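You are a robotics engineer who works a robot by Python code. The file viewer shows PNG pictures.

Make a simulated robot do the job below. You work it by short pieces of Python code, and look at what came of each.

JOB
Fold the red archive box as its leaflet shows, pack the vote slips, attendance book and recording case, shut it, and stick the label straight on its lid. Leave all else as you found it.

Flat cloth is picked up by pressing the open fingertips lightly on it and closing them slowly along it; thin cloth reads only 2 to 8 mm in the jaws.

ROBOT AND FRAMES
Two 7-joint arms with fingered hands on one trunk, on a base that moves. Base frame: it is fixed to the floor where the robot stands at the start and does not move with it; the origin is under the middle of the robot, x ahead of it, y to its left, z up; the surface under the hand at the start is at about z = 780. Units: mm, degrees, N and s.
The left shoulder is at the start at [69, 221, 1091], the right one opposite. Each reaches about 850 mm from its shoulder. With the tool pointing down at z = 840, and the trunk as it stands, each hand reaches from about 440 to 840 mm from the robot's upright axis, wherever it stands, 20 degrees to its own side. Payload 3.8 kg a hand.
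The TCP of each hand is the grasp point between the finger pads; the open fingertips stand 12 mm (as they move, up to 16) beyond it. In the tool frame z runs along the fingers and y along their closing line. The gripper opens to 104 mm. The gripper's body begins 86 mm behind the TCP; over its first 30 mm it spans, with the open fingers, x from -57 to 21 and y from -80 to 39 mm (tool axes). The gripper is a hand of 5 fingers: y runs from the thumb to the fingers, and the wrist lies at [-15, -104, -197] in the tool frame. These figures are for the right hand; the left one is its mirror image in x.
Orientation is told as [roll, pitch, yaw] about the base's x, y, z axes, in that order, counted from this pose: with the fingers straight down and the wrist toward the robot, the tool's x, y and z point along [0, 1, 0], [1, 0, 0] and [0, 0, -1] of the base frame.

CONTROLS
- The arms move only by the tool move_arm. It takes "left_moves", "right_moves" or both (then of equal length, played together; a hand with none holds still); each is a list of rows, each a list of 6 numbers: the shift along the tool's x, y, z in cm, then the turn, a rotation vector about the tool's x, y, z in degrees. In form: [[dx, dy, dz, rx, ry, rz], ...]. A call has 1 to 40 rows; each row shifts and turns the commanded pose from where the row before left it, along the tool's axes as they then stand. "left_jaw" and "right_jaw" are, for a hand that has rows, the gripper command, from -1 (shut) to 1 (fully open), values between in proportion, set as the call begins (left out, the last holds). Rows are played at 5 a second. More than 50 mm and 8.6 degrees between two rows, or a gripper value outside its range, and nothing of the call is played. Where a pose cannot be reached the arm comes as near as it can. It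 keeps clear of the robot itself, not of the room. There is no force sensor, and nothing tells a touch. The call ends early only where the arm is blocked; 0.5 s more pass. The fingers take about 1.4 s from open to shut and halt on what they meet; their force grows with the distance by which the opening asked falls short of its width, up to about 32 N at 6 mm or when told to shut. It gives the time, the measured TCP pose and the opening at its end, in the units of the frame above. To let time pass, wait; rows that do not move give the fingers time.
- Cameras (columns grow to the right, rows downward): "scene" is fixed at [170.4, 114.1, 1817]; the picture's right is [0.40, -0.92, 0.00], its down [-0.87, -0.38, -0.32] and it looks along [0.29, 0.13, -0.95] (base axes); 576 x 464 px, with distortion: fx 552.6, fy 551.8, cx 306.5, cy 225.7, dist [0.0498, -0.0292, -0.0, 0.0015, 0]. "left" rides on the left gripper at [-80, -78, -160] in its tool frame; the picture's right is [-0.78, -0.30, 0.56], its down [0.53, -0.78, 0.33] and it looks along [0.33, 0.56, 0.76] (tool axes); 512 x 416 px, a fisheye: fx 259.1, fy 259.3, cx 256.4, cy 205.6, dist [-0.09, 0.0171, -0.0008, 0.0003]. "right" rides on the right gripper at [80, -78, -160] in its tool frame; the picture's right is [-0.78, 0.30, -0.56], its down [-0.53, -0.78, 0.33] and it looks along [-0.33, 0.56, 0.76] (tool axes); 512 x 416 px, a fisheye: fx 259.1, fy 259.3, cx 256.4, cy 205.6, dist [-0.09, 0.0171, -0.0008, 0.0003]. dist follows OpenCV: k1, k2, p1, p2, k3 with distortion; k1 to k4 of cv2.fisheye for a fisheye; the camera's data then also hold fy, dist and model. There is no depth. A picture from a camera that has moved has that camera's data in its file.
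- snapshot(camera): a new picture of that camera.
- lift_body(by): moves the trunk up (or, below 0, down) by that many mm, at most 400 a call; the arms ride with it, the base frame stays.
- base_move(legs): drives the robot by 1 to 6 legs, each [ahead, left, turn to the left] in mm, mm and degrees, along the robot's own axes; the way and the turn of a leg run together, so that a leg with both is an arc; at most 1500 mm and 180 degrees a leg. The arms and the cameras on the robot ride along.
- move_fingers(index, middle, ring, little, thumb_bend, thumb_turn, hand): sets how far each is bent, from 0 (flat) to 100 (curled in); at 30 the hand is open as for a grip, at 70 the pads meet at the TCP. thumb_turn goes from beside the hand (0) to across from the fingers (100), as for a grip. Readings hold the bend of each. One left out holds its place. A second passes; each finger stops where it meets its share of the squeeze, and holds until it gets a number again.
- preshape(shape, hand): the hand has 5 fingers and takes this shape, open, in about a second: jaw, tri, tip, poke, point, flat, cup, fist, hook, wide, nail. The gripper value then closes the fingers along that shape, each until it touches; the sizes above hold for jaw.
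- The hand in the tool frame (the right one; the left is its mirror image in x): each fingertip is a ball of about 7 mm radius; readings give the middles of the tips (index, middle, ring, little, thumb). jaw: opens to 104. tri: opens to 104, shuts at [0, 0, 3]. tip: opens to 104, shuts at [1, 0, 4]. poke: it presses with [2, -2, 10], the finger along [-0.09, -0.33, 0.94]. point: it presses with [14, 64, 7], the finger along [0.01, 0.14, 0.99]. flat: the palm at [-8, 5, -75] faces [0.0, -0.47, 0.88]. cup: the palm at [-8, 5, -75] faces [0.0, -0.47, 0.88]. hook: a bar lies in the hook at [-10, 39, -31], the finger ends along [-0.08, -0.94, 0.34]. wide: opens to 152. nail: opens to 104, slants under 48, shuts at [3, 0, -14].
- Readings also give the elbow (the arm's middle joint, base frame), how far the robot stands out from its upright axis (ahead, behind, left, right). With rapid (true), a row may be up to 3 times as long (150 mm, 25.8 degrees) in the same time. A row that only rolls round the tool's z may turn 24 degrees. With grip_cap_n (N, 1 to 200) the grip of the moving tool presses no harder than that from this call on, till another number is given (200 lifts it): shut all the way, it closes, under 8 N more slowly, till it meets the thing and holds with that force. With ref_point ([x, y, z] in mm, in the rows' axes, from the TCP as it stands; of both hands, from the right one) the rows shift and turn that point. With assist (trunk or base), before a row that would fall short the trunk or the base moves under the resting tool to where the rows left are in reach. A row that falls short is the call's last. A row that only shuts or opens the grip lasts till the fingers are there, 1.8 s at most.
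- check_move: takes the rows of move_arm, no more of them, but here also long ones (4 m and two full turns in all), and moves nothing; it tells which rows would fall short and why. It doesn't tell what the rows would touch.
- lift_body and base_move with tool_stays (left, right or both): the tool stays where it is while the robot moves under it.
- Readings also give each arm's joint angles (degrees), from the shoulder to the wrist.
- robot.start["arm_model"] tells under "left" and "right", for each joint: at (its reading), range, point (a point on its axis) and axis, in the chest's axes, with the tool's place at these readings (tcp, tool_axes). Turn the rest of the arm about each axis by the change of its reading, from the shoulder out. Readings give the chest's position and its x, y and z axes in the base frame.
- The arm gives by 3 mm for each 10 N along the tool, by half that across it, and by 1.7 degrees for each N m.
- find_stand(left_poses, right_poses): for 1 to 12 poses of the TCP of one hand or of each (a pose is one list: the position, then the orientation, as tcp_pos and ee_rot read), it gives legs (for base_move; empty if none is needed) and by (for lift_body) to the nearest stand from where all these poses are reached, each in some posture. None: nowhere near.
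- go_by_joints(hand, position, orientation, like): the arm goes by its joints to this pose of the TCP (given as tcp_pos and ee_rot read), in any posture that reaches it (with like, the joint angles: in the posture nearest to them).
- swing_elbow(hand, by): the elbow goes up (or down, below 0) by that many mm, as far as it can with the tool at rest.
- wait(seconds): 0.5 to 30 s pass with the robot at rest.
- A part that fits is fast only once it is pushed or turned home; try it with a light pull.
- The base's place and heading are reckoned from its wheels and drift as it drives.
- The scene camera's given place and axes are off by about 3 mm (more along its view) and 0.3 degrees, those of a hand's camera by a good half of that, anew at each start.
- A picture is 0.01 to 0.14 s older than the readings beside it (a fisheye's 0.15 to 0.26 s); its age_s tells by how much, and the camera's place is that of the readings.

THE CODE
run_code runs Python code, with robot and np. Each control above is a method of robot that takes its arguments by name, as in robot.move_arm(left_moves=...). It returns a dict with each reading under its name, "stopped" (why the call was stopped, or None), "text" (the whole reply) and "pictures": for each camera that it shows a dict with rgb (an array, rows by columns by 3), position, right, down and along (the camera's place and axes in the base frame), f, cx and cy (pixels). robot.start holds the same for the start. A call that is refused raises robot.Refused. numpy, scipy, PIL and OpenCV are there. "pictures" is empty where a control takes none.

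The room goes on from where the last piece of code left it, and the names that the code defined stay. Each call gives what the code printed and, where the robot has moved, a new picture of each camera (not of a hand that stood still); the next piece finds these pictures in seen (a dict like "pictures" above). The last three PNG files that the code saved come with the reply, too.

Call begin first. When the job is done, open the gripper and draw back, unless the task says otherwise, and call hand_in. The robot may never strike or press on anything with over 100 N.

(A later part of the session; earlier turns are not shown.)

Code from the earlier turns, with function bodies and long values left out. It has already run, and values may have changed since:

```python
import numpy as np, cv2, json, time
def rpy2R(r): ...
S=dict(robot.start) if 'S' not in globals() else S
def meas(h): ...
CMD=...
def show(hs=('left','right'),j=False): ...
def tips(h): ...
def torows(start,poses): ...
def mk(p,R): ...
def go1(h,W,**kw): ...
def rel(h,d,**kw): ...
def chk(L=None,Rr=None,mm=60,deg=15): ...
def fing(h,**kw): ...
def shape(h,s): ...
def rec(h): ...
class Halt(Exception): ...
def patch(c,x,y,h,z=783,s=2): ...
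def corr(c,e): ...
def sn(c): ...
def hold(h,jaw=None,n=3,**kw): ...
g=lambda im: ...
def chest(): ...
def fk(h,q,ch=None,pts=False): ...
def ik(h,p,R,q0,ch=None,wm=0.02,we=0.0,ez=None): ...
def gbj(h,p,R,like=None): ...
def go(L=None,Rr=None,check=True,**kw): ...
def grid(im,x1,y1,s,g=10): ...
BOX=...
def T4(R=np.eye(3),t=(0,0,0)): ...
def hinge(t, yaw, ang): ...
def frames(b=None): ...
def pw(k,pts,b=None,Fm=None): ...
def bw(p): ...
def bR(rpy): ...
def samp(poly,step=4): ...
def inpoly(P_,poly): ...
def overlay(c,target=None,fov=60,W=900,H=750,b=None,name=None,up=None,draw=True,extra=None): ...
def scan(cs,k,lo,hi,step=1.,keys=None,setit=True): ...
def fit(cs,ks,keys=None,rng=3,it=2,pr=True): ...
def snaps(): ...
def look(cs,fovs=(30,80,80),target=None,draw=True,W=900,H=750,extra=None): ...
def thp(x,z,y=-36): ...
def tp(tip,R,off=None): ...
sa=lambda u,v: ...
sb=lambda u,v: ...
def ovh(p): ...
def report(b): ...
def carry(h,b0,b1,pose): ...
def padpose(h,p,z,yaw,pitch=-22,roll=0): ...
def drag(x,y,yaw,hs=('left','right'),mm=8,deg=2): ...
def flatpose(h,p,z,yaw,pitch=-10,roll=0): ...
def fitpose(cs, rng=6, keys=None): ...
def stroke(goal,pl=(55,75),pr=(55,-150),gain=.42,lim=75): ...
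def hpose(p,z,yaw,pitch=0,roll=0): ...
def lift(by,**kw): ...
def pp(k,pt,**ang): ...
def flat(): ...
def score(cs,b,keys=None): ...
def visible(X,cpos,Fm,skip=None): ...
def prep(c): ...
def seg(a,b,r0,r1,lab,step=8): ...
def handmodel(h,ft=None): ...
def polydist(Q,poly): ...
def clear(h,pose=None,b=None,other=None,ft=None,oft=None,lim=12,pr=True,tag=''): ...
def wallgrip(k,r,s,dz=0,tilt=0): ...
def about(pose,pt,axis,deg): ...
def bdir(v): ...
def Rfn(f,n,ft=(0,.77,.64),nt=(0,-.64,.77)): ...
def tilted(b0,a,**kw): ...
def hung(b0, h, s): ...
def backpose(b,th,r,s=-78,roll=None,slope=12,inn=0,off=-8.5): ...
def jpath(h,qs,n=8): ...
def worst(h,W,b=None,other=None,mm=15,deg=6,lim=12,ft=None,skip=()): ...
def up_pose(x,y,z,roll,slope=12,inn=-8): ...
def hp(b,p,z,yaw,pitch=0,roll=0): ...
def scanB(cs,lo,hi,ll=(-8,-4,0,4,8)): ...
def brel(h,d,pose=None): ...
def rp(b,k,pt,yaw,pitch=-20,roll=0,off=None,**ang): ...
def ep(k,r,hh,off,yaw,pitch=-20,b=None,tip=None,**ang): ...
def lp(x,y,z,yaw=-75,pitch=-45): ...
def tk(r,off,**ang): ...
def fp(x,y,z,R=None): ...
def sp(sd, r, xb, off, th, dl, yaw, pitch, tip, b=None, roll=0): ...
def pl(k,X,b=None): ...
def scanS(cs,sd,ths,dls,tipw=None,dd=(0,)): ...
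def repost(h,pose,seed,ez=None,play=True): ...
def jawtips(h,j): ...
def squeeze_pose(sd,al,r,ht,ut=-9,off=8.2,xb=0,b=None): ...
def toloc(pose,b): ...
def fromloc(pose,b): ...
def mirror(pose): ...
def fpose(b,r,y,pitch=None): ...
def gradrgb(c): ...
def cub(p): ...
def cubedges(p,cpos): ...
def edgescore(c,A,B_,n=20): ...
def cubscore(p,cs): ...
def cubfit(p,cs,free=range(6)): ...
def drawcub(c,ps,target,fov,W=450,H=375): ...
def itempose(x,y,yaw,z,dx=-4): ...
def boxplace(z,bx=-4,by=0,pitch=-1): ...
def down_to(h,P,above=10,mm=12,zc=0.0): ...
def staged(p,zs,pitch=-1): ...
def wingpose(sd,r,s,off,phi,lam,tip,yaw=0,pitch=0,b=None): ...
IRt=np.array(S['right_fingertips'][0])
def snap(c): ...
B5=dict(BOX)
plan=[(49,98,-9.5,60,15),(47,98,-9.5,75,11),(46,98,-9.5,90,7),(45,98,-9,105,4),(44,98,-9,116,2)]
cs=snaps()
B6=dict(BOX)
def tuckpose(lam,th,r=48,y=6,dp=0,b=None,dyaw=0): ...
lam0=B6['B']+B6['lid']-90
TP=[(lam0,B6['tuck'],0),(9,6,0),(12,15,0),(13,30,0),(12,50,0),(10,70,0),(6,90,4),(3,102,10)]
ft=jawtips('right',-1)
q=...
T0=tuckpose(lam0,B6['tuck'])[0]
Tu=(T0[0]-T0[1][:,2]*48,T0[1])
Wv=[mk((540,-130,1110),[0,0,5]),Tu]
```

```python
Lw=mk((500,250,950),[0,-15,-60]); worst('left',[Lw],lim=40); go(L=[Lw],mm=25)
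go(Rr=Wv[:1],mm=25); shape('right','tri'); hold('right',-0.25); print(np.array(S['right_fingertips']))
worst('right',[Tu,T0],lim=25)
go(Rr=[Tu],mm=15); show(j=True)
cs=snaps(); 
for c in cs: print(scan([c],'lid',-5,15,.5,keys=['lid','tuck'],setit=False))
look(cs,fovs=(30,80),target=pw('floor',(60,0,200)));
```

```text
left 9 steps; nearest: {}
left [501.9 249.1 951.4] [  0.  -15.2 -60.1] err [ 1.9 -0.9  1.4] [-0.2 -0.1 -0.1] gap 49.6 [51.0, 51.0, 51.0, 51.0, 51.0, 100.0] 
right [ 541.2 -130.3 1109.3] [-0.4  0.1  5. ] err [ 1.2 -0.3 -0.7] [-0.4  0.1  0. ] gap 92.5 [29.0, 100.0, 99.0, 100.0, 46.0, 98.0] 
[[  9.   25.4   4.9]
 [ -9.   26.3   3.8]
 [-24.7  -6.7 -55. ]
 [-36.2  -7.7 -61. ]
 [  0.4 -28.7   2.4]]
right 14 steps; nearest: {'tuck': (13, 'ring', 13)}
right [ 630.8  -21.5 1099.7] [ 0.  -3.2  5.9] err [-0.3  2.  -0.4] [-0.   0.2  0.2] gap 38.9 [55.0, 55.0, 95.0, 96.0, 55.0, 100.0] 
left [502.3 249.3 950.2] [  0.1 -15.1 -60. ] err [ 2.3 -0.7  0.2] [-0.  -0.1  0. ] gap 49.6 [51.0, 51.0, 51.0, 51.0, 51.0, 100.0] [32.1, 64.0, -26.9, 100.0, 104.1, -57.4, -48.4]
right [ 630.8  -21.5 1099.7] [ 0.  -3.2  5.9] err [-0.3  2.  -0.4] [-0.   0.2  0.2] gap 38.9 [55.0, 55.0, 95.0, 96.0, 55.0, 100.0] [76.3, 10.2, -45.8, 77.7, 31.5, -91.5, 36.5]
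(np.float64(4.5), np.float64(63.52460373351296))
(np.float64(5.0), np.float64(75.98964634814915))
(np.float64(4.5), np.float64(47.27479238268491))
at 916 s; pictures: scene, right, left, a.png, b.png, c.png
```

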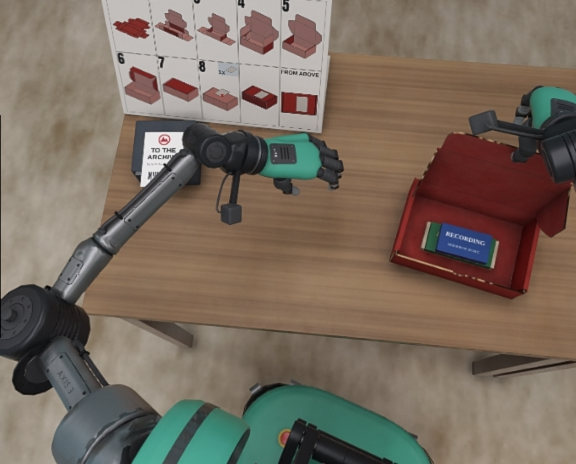

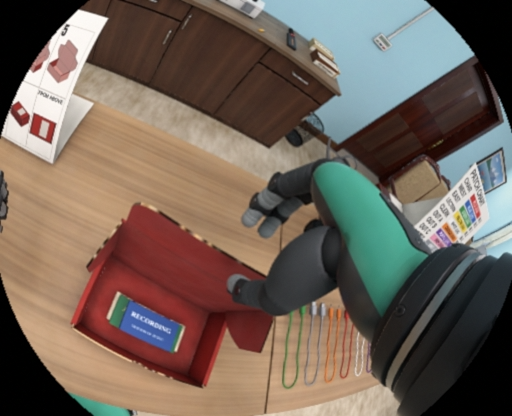

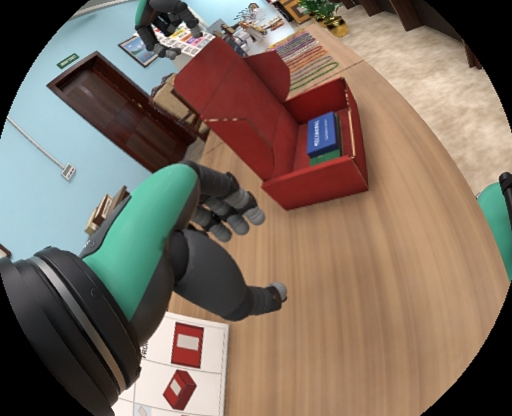

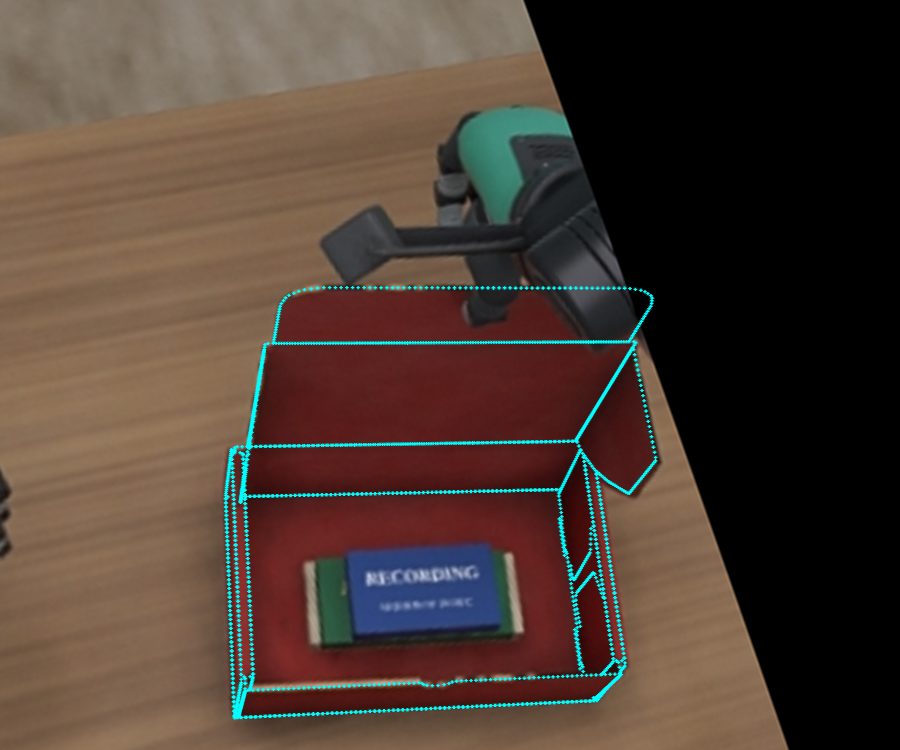

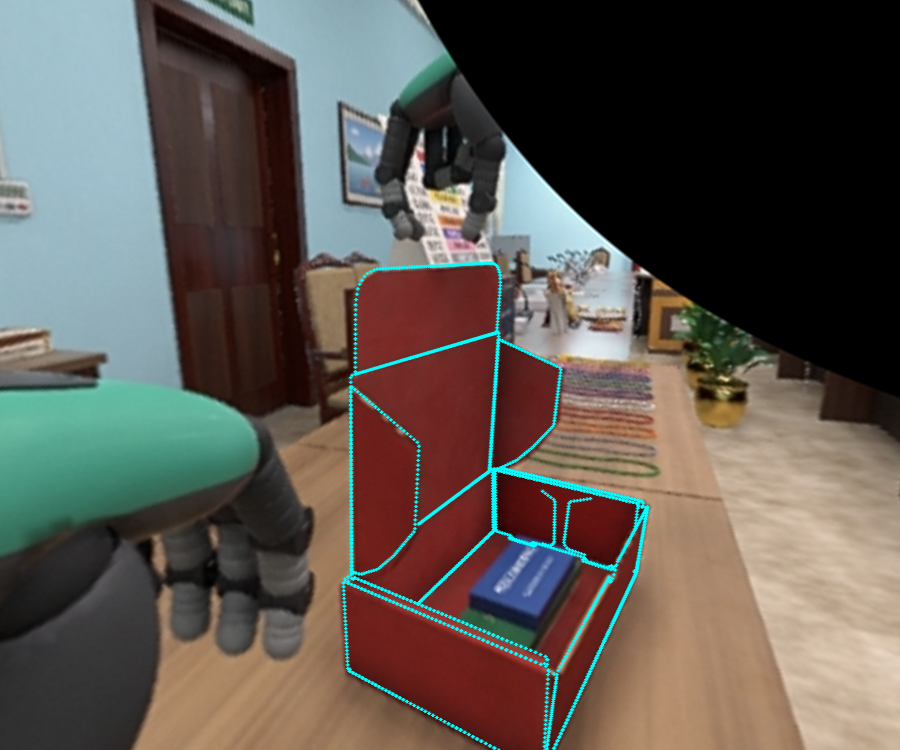

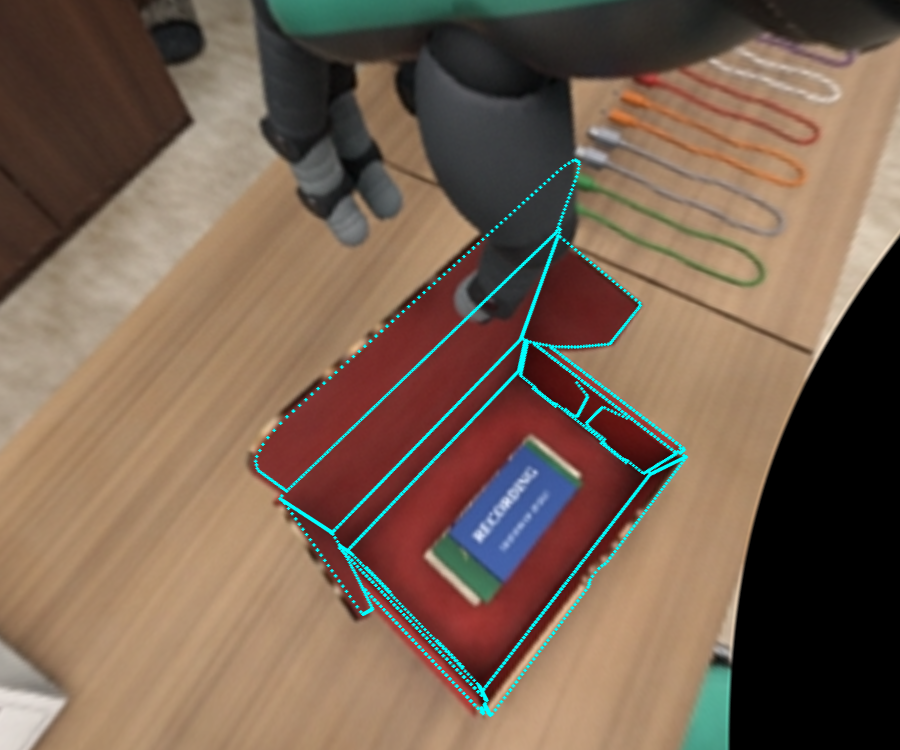

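```python
TPo=[tuckpose(l,t,y=0,dp=dp)[0] for l,t,dp in TP]
go(Rr=[TPo[0]],mm=10); hold('right',-1,grip_cap_n=30); hold('right'); show(['right']); print(pl('tuck',tips('right')))
go(Rr=TPo[1:4],mm=4,deg=2.5); show(j=True)
BOX.update(lid=103-BOX['B'],tuck=30)
cs=snaps(); scan(cs,'lid',0,35,1,keys=['lid','wL','wR']); scan(cs,'tuck',0,60,1); fit(cs,['x','y','yaw','B','lid','tuck','wL','wR'])
print(pl('tuck',tips('right')))
look(cs,fovs=(30,80),target=pw('floor',(40,0,170)));
```

```text
right [ 635.8  -29.  1052.6] [ 0.  -3.2  5.9] err [1.3 0.2 0.4] [-0.   0.2  0.2] gap 38.9 [55.0, 55.0, 95.0, 96.0, 55.0, 100.0] 
right [ 634.7  -29.  1052.9] [ 0.  -3.3  5.9] err [0.2 0.2 0.7] [-0.   0.1  0.2] gap 0.0 [71.0, 71.0, 100.0, 100.0, 68.0, 100.0] 
[[ 47.8   8.1  -3.2]
 [ 47.6  -9.1  -3.2]
 [116.2 -24.5   5.3]
 [122.3 -37.    5.6]
 [ 50.    0.3   8.6]]
right [ 573.5  -34.8 1040.3] [ -0.1 -43.1   6.1] err [-3.8  0.1  5.3] [-0.1 -0.1  0.3] gap 0.0 [70.0, 71.0, 100.0, 100.0, 68.0, 100.0] 
left [500.1 247.7 951.5] [  0.1 -15.1 -60. ] err [ 0.1 -2.3  1.5] [-0.  -0.1  0. ] gap 49.6 [51.0, 51.0, 51.0, 51.0, 51.0, 100.0] [32.1, 64.0, -26.9, 100.1, 104.1, -57.5, -48.3]
right [ 573.5  -34.8 1040.3] [ -0.1 -43.1   6.1] err [-3.8  0.1  5.3] [-0.1 -0.1  0.3] gap 0.0 [70.0, 71.0, 100.0, 100.0, 68.0, 100.0] [47.6, 31.8, -56.7, 117.5, -14.3, -67.5, 64.1]
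{'x': 568.5, 'y': -32.9, 'yaw': 5.7, 'B': 89.4, 'lid': 20.3, 'tuck': 8.2, 'wL': 78.4, 'wR': 76.2} 1257
[[ 48.8   7.9  -6.8]
 [ 48.8 -11.7  -7. ]
 [112.8 -27.2  19.3]
 [118.5 -39.7  21.2]
 [ 47.8  -2.7   4.5]]
at 926 s; pictures: scene, right, a.png, b.png, c.png
```

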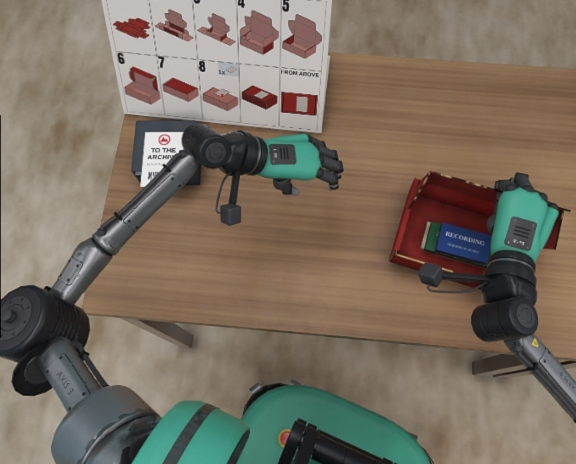

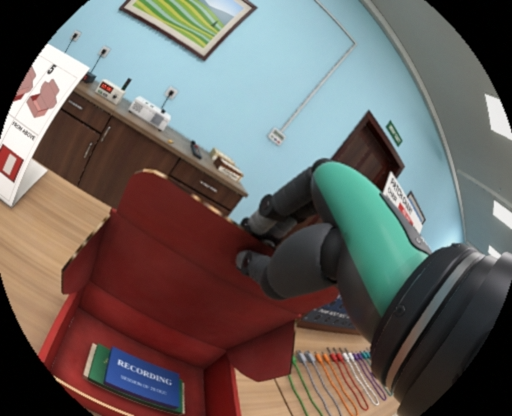

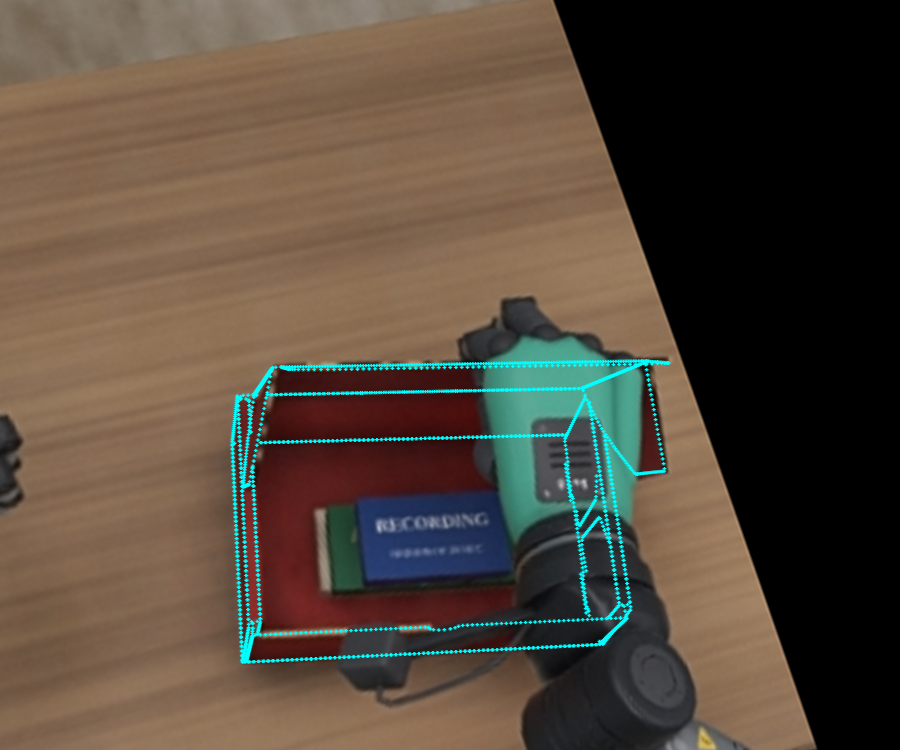

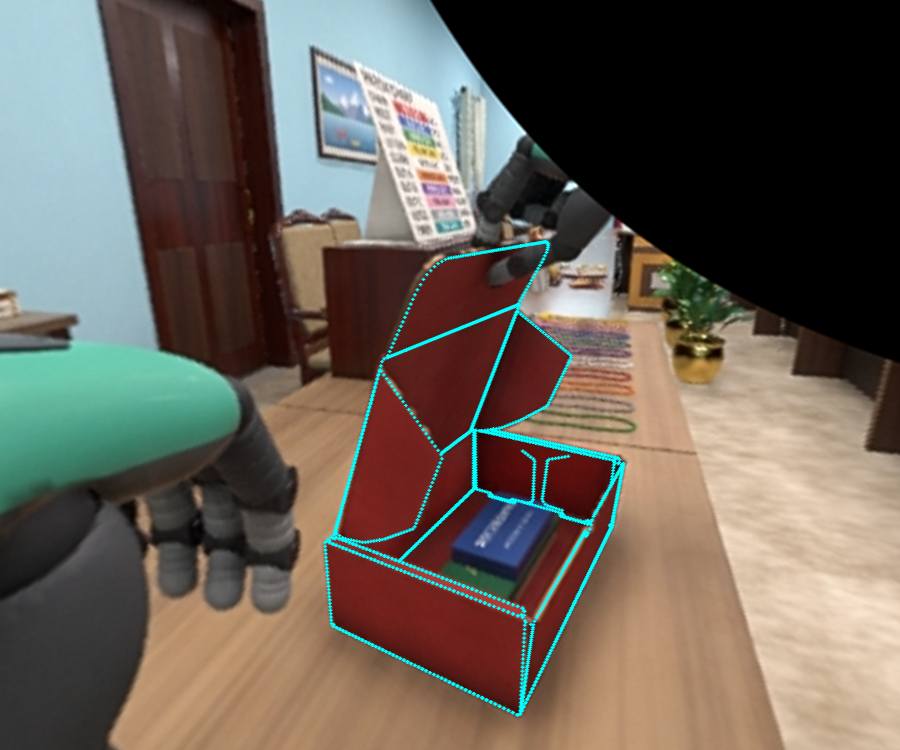

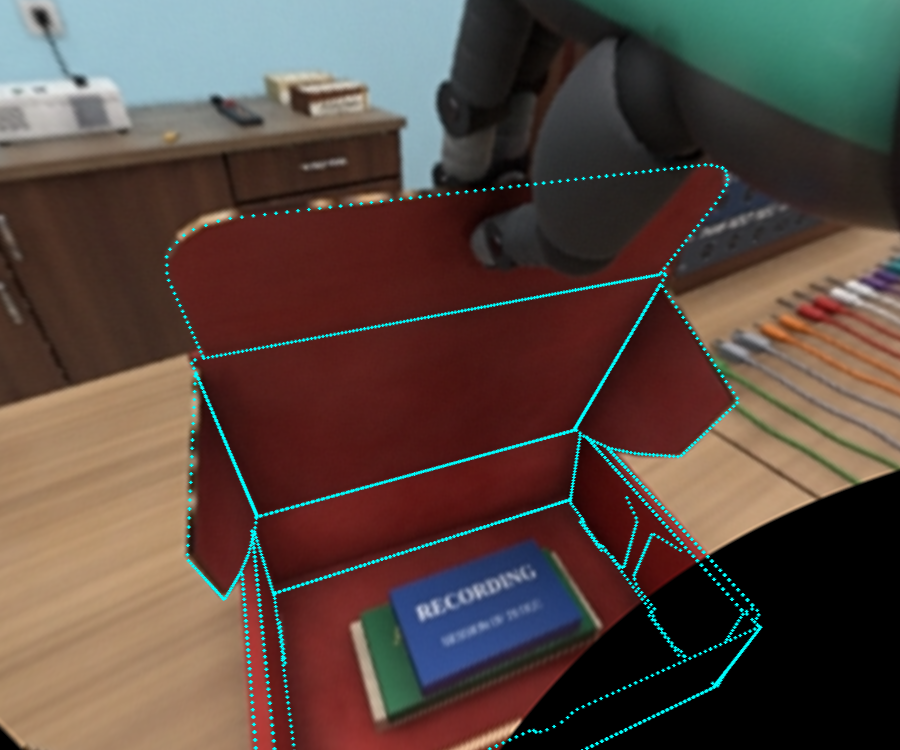

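```python
go(Rr=[tuckpose(13,39,y=0,dp=6)[0]],mm=2.5,deg=2,tol=14)
e=meas('right')[0]-CMD['right'][0]
if np.linalg.norm(e)<10: go(Rr=[tuckpose(12,50,y=0,dp=4)[0]],mm=2.5,deg=2,tol=14)
cs=snaps(); scan(cs,'lid',0,35,1,keys=['lid','wL','wR']); scan(cs,'tuck',0,70,1); fit(cs,['x','y','yaw','B','lid','tuck','wL','wR'])
print(pl('tuck',tips('right')))
look(cs,fovs=(30,80),target=pw('floor',(40,0,170)));
```

```text
right [ 568.4  -34.5 1036.5] [  0.2 -46.4   5.9] err [-3.7  0.9  7.2] [ 0.2 -0.4  0.4] gap 0.0 [70.0, 71.0, 100.0, 100.0, 67.0, 100.0] 
right [ 564.9  -34.9 1032.3] [ -0.1 -58.6   6.3] err [-4.8  0.7  9.9] [ 0.  -0.6  0.5] gap 0.0 [70.0, 71.0, 100.0, 100.0, 68.0, 100.0] 
{'x': 567.8, 'y': -33.6, 'yaw': 5.9, 'B': 89.3, 'lid': 20.0, 'tuck': 22.3, 'wL': 80.9, 'wR': 77.3} 1216
[[ 46.8   9.   -7.6]
 [ 47.2  -9.3  -8. ]
 [109.5 -25.9  21.4]
 [115.2 -38.4  23.5]
 [ 46.9  -1.    4. ]]
at 928 s; pictures: scene, right, a.png, b.png, c.png
```

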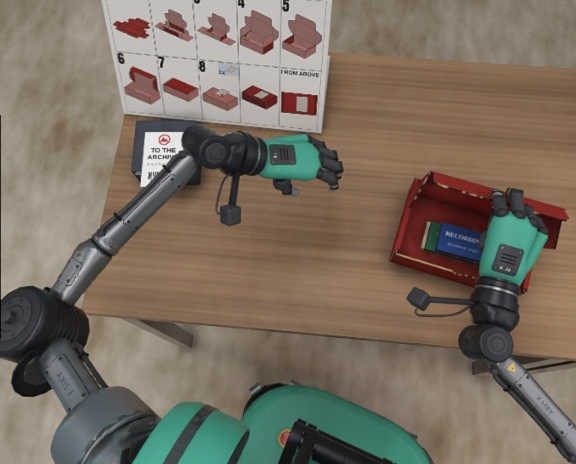

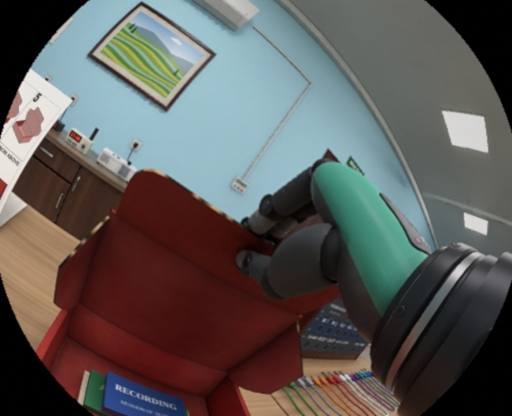

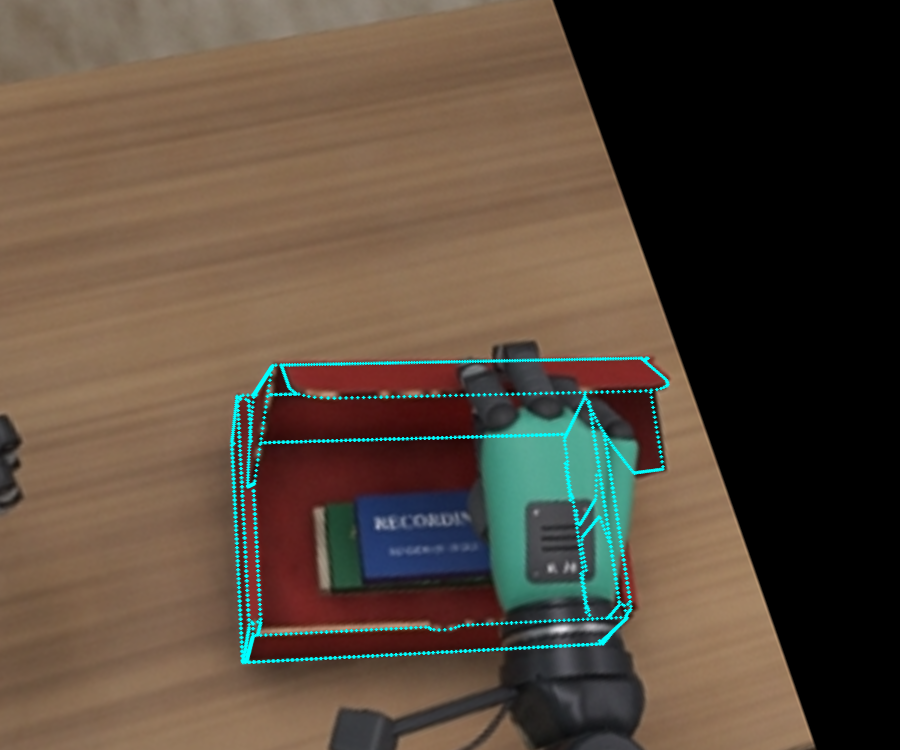

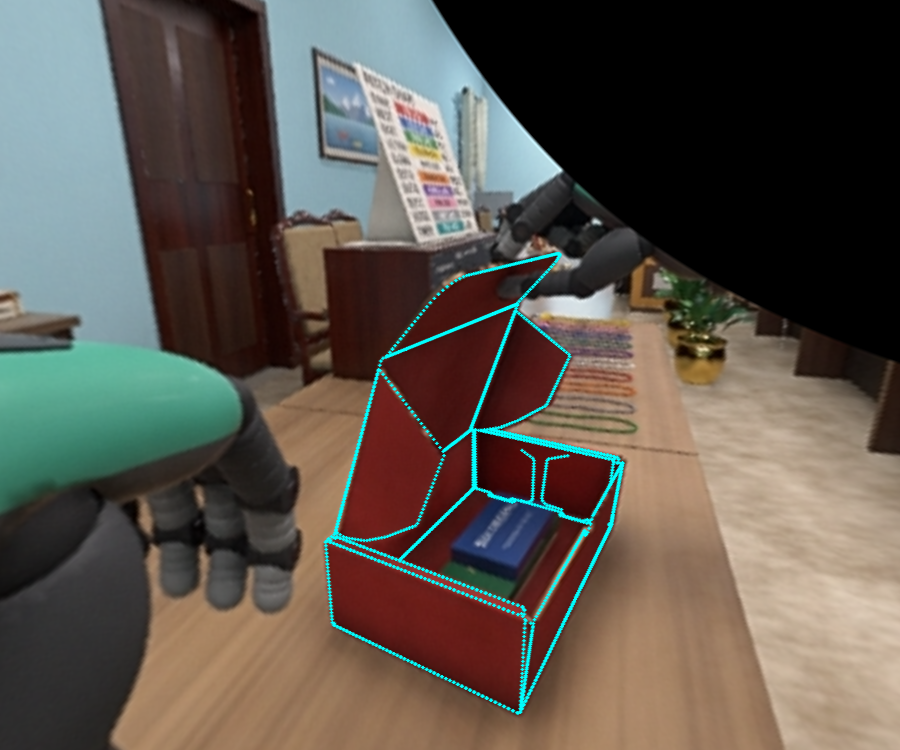

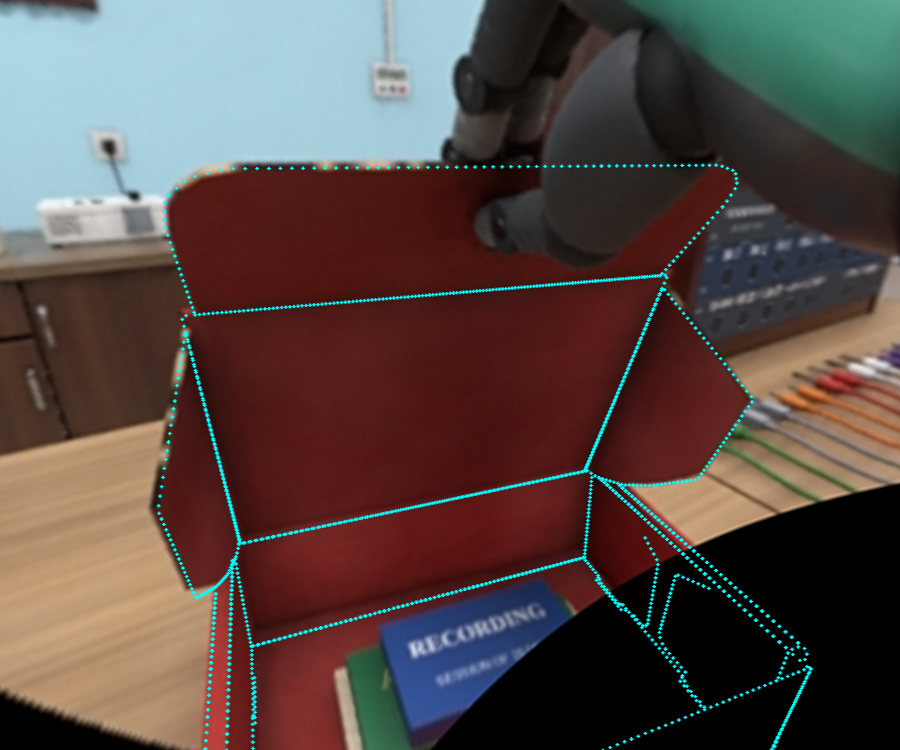

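```python
for l,t,dp in [(12,56,4),(11,63,3),(10,70,2)]:
    go(Rr=[tuckpose(l,t,y=0,dp=dp)[0]],mm=2.5,deg=2,tol=16)
    if np.linalg.norm(meas('right')[0]-CMD['right'][0])>13: break
cs=snaps(); scan(cs,'lid',0,35,1,keys=['lid','wL','wR']); scan(cs,'tuck',20,90,1); fit(cs,['x','y','yaw','B','lid','tuck','wL','wR'])
print(pl('tuck',tips('right'))); show(j=True)
look(cs,fovs=(30,80),target=pw('floor',(40,0,170)));
```

```text
right [ 562.4  -34.8 1026.5] [ -0.1 -64.7   5.8] err [-5.   1.1  9. ] [ 0.  -0.7  0. ] gap 0.0 [70.0, 71.0, 100.0, 100.0, 68.0, 100.0] 
right [ 565.2  -35.2 1017.8] [  0.1 -71.8   6. ] err [-3.   0.6  4.8] [ 0.1 -0.8  0.4] gap 0.0 [70.0, 71.0, 100.0, 100.0, 68.0, 100.0] 
right [ 567.3  -34.9 1012.9] [ -0.2 -78.8   6.4] err [-2.2  0.8  4.7] [ 0.  -0.8  0.5] gap 0.0 [71.0, 71.0, 100.0, 100.0, 68.0, 100.0] 
{'x': 569.2, 'y': -32.4, 'yaw': 5.9, 'B': 89.8, 'lid': 12.1, 'tuck': 65.8, 'wL': 80.7, 'wR': 77.9} 1302
[[ 45.8   6.7  -6.5]
 [ 46.6 -10.7  -7.3]
 [113.8 -27.2   2.9]
 [119.8 -39.8   3.4]
 [ 46.9  -2.1   4. ]]
left [500.6 248.7 950.9] [  0.1 -15.1 -60. ] err [ 0.6 -1.3  0.9] [-0.  -0.1  0. ] gap 49.6 [51.0, 51.0, 51.0, 51.0, 51.0, 100.0] [32.2, 64.1, -26.8, 100.1, 104.1, -57.5, -48.2]
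right [ 567.3  -34.9 1012.9] [ -0.2 -78.8   6.4] err [-2.2  0.8  4.7] [ 0.  -0.8  0.5] gap 0.0 [71.0, 71.0, 100.0, 100.0, 68.0, 100.0] [35.7, 31.2, -65.5, 102.9, -80.6, -59.6, 108.1]
at 932 s; pictures: scene, right, a.png, b.png, c.png
```

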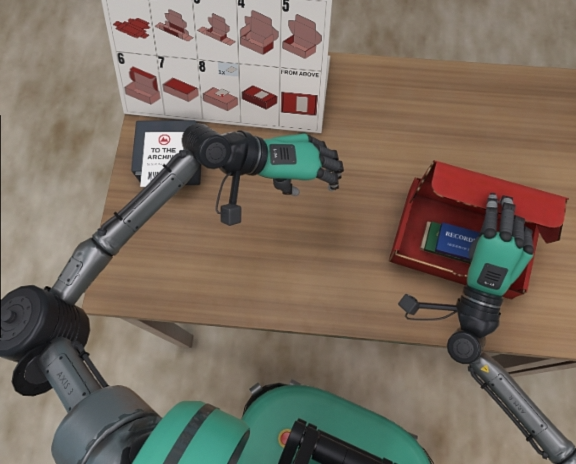

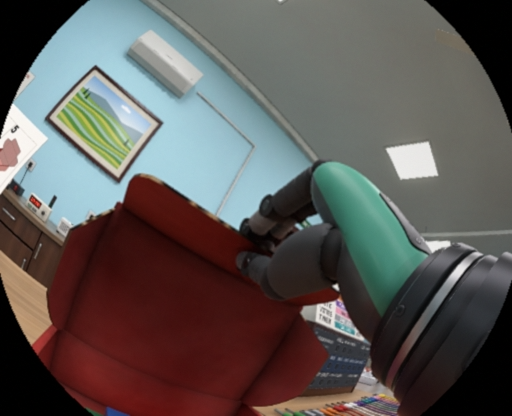

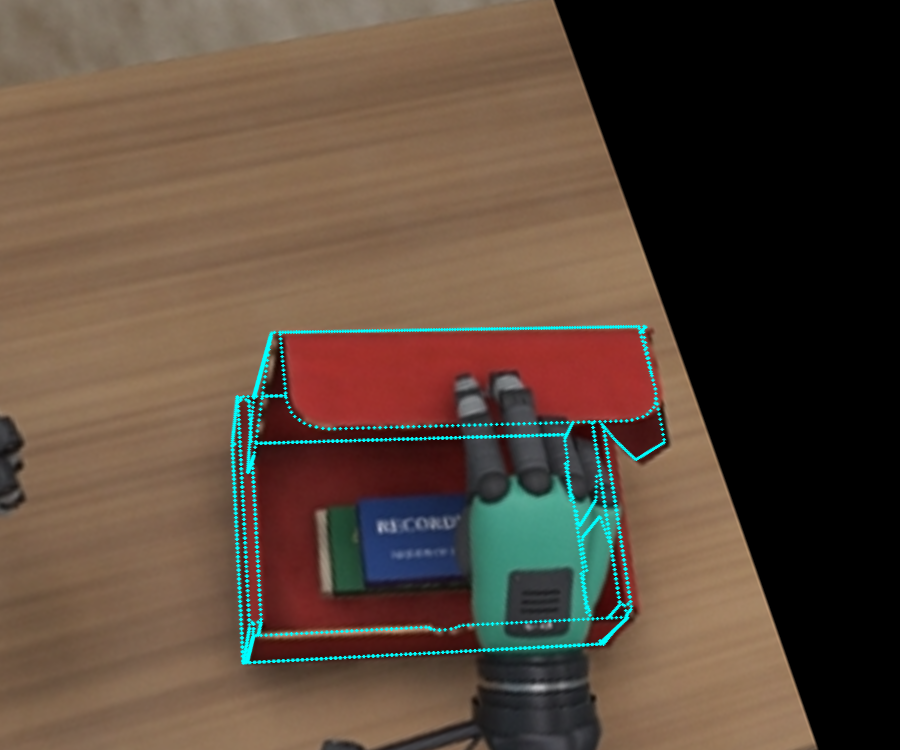

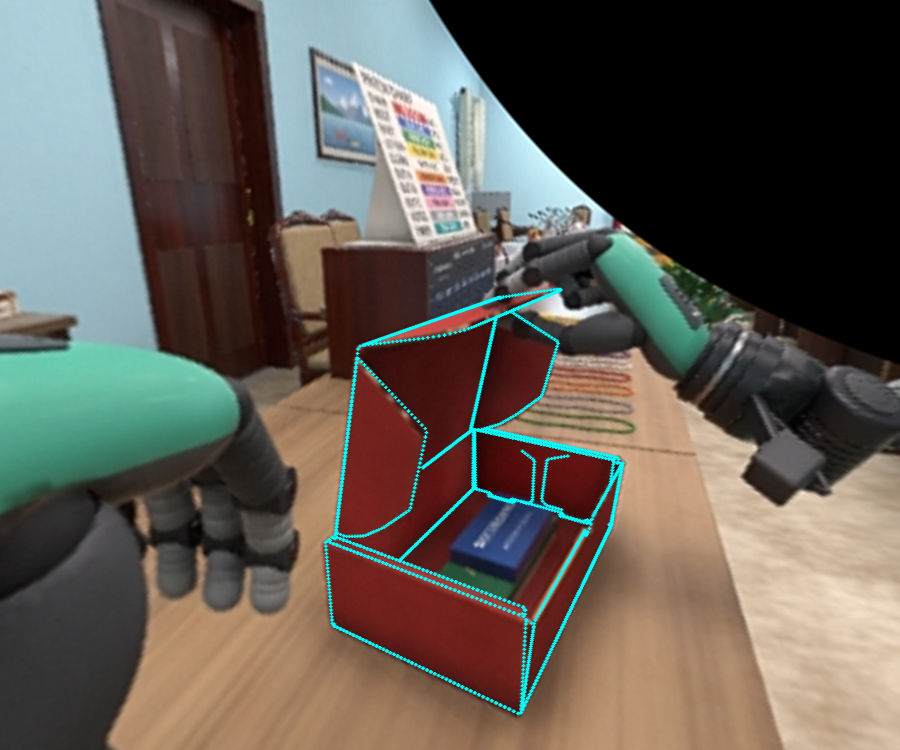

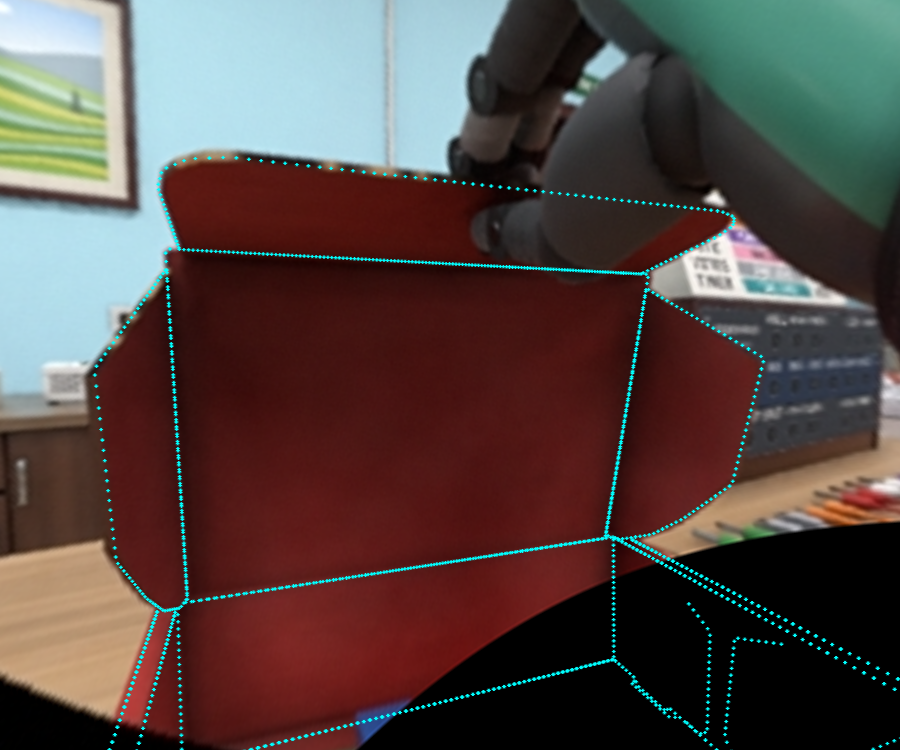

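```python
B6.update(B=89.5,x=568.5,y=-34)
Ws=[tuckpose(l,t,r=47,y=0,dp=dp) for l,t,dp in [(8,82,3),(6,94,6),(4,106,12),(2,118,20)]]
for P_,b in Ws: clear('right',P_,b,lim=20)
go(Rr=[w[0] for w in Ws],mm=3,deg=2,tol=14)
cs=snaps(); scan(cs,'lid',-10,25,1,keys=['lid','wL','wR']); scan(cs,'tuck',80,135,1); fit(cs,['x','y','yaw','B','lid','tuck','wL','wR'])
print(pl('tuck',tips('right'))); show(j=True)
look(cs,fovs=(30,80),target=pw('floor',(40,0,170)));
```

```text
r tuck:indextip -6,middletip -5,index -1
 r tuck:indextip -6,middletip -5,index 0
 r tuck:indextip -6,middletip -5,thumbtip 0 | table:wrist 17
 r F:wrist 10 | tuck:indextip -6,middletip -5,thumbtip -1 | table:wrist 3
right [594.6 -30.2 984.2] [-179.7  -79.  -174.4] err [-1.1  1.1  6.8] [ 0.  -1.   0.2] gap 0.0 [71.0, 71.0, 100.0, 100.0, 67.0, 100.0] 
{'x': 572.5, 'y': -33.2, 'yaw': 5.1, 'B': 89.8, 'lid': 3.7, 'tuck': 114.0, 'wL': 78.1, 'wR': 74.7} 1124
[[ 44.    9.6  -6.3]
 [ 43.5  -7.4  -7.6]
 [110.6 -24.5 -18. ]
 [116.4 -37.  -19.3]
 [ 47.8   1.3   5. ]]
left [500.4 248.8 950.8] [  0.1 -15.1 -60. ] err [ 0.4 -1.2  0.8] [-0.  -0.1  0. ] gap 49.6 [51.0, 51.0, 51.0, 51.0, 51.0, 100.0] [32.1, 64.1, -26.9, 100.1, 104.1, -57.5, -48.3]
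right [594.6 -30.2 984.2] [-179.7  -79.  -174.4] err [-1.1  1.1  6.8] [ 0.  -1.   0.2] gap 0.0 [71.0, 71.0, 100.0, 100.0, 67.0, 100.0] [42.0, 17.6, -72.8, 67.2, -108.0, -78.8, 137.8]
at 935 s; pictures: scene, right, a.png, b.png, c.png
```

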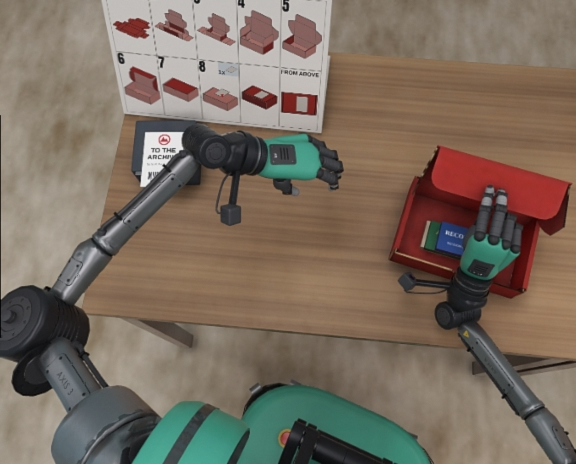

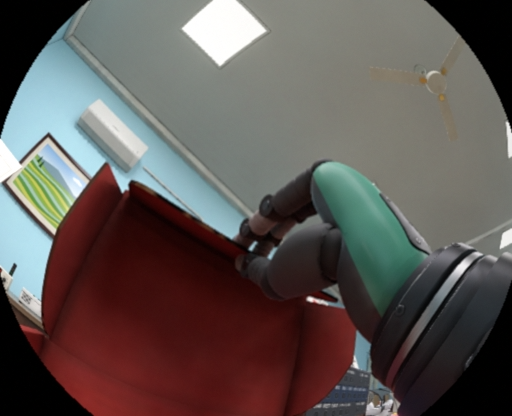

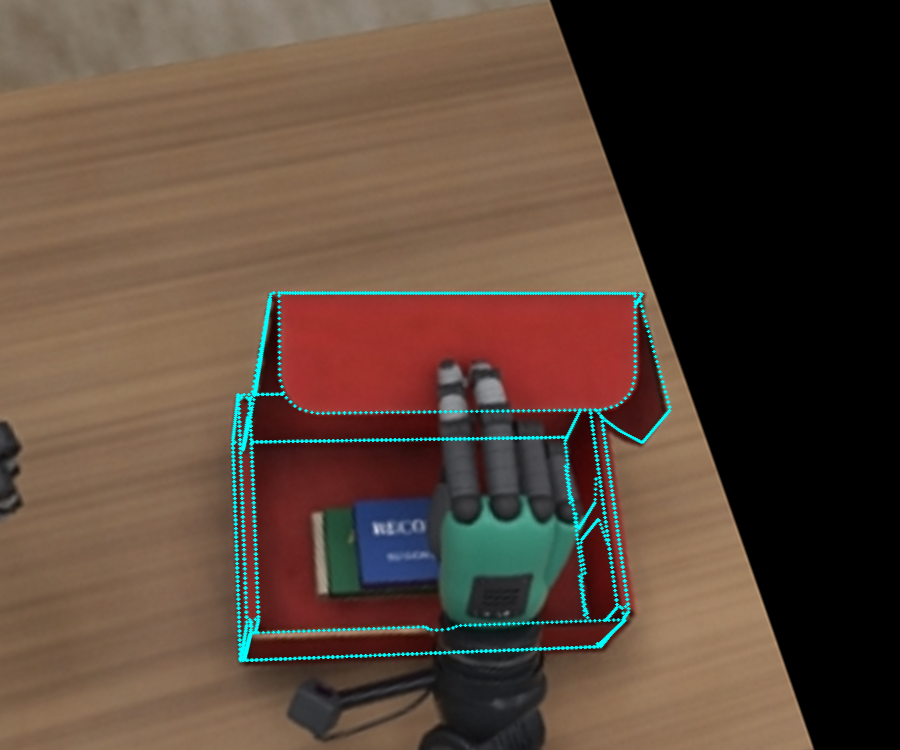

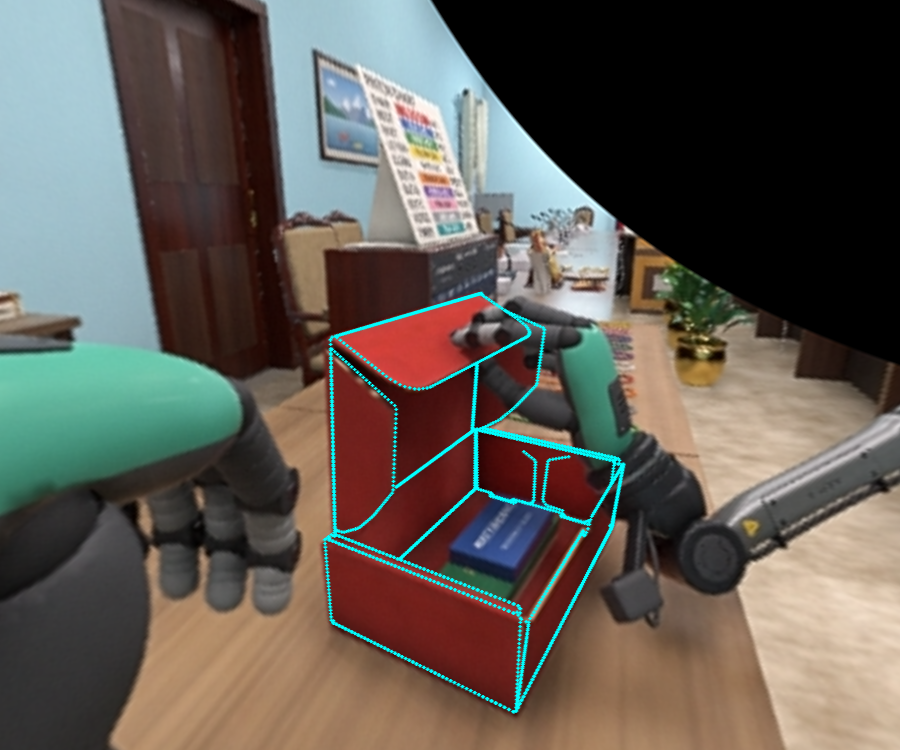

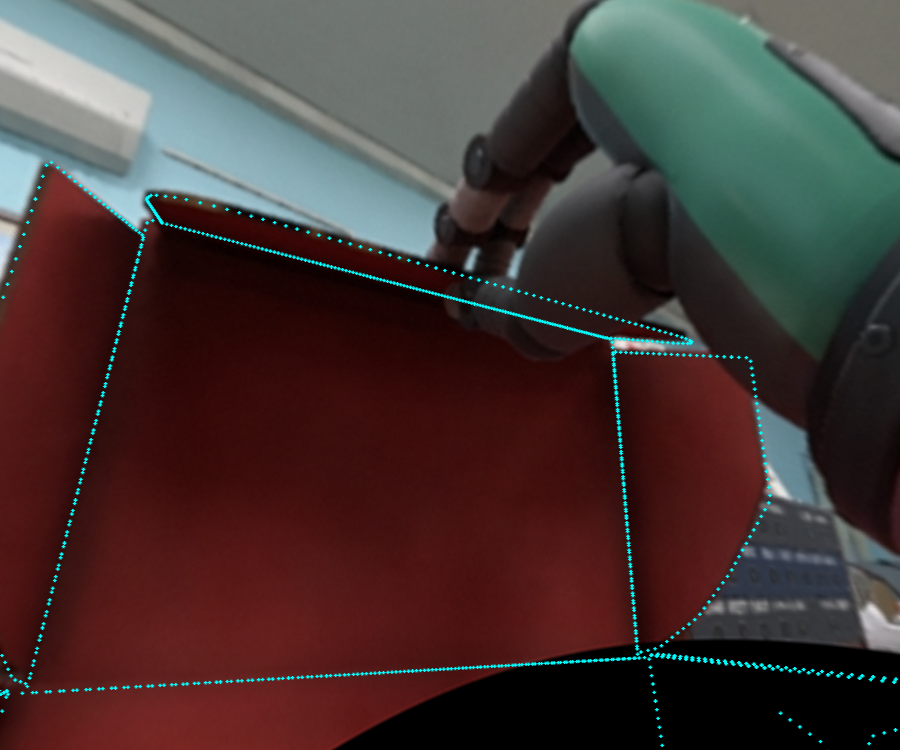

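```python
B6.update(x=571.,y=-34,yaw=5.4)
go(Rr=[tuckpose(l,t,r=47,y=0,dp=dp)[0] for l,t,dp in [(4,106,12),(6,94,6),(7,81,2)]],mm=4,deg=2.5,tol=14)
hold('right',-0.85); hold('right',-0.4,grip_cap_n=200); show(['right'])
go(Rr=[(CMD['right'][0]-CMD['right'][1][:,2]*70,CMD['right'][1])],mm=10)
BOX.update(tuck=80,lid=7)
cs=snaps(); scan(cs,'lid',-5,25,1,keys=['lid','wL','wR']); scan(cs,'tuck',60,105,1); fit(cs,['x','y','yaw','B','F','lid','tuck','wL','wR'])
show(j=True)
look(cs,fovs=(30,80),target=pw('floor',(40,0,140)));
```

```text
right [ 579.6  -31.8 1002.9] [ -3.8 -86.1   9.6] err [0.5 1.4 0.7] [-0.2 -0.1  0.4] gap 0.0 [71.0, 72.0, 100.0, 100.0, 68.0, 100.0] 
right [ 579.5  -31.  1001.4] [ -3.7 -86.1   9.5] err [ 0.4  2.2 -0.8] [-0.2 -0.1  0.4] gap 31.5 [58.0, 58.0, 95.0, 96.0, 57.0, 100.0] 
right [ 511.5  -40.6 1005.6] [ -4.5 -86.1  10.2] err [ 1.9 -0.8 -1.5] [-0.3 -0.1  0.3] gap 31.5 [58.0, 58.0, 95.0, 96.0, 57.0, 100.0] 
{'x': 569.1, 'y': -31.9, 'yaw': 5.1, 'B': 89.1, 'F': 88.7, 'lid': 6.7, 'tuck': 76.8, 'wL': 79.4, 'wR': 74.6} 1378
left [502.4 247.9 950.2] [  0.1 -15.1 -60. ] err [ 2.4 -2.1  0.2] [-0.  -0.1  0. ] gap 49.6 [51.0, 51.0, 51.0, 51.0, 51.0, 100.0] [32.1, 64.0, -26.9, 100.0, 104.1, -57.5, -48.3]
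right [ 511.5  -40.6 1005.6] [ -4.5 -86.1  10.2] err [ 1.9 -0.8 -1.5] [-0.3 -0.1  0.3] gap 31.5 [58.0, 58.0, 95.0, 96.0, 57.0, 100.0] [30.7, 34.0, -69.6, 105.9, -93.4, -68.2, 112.8]
at 943 s; pictures: scene, right, a.png, b.png, c.png
```

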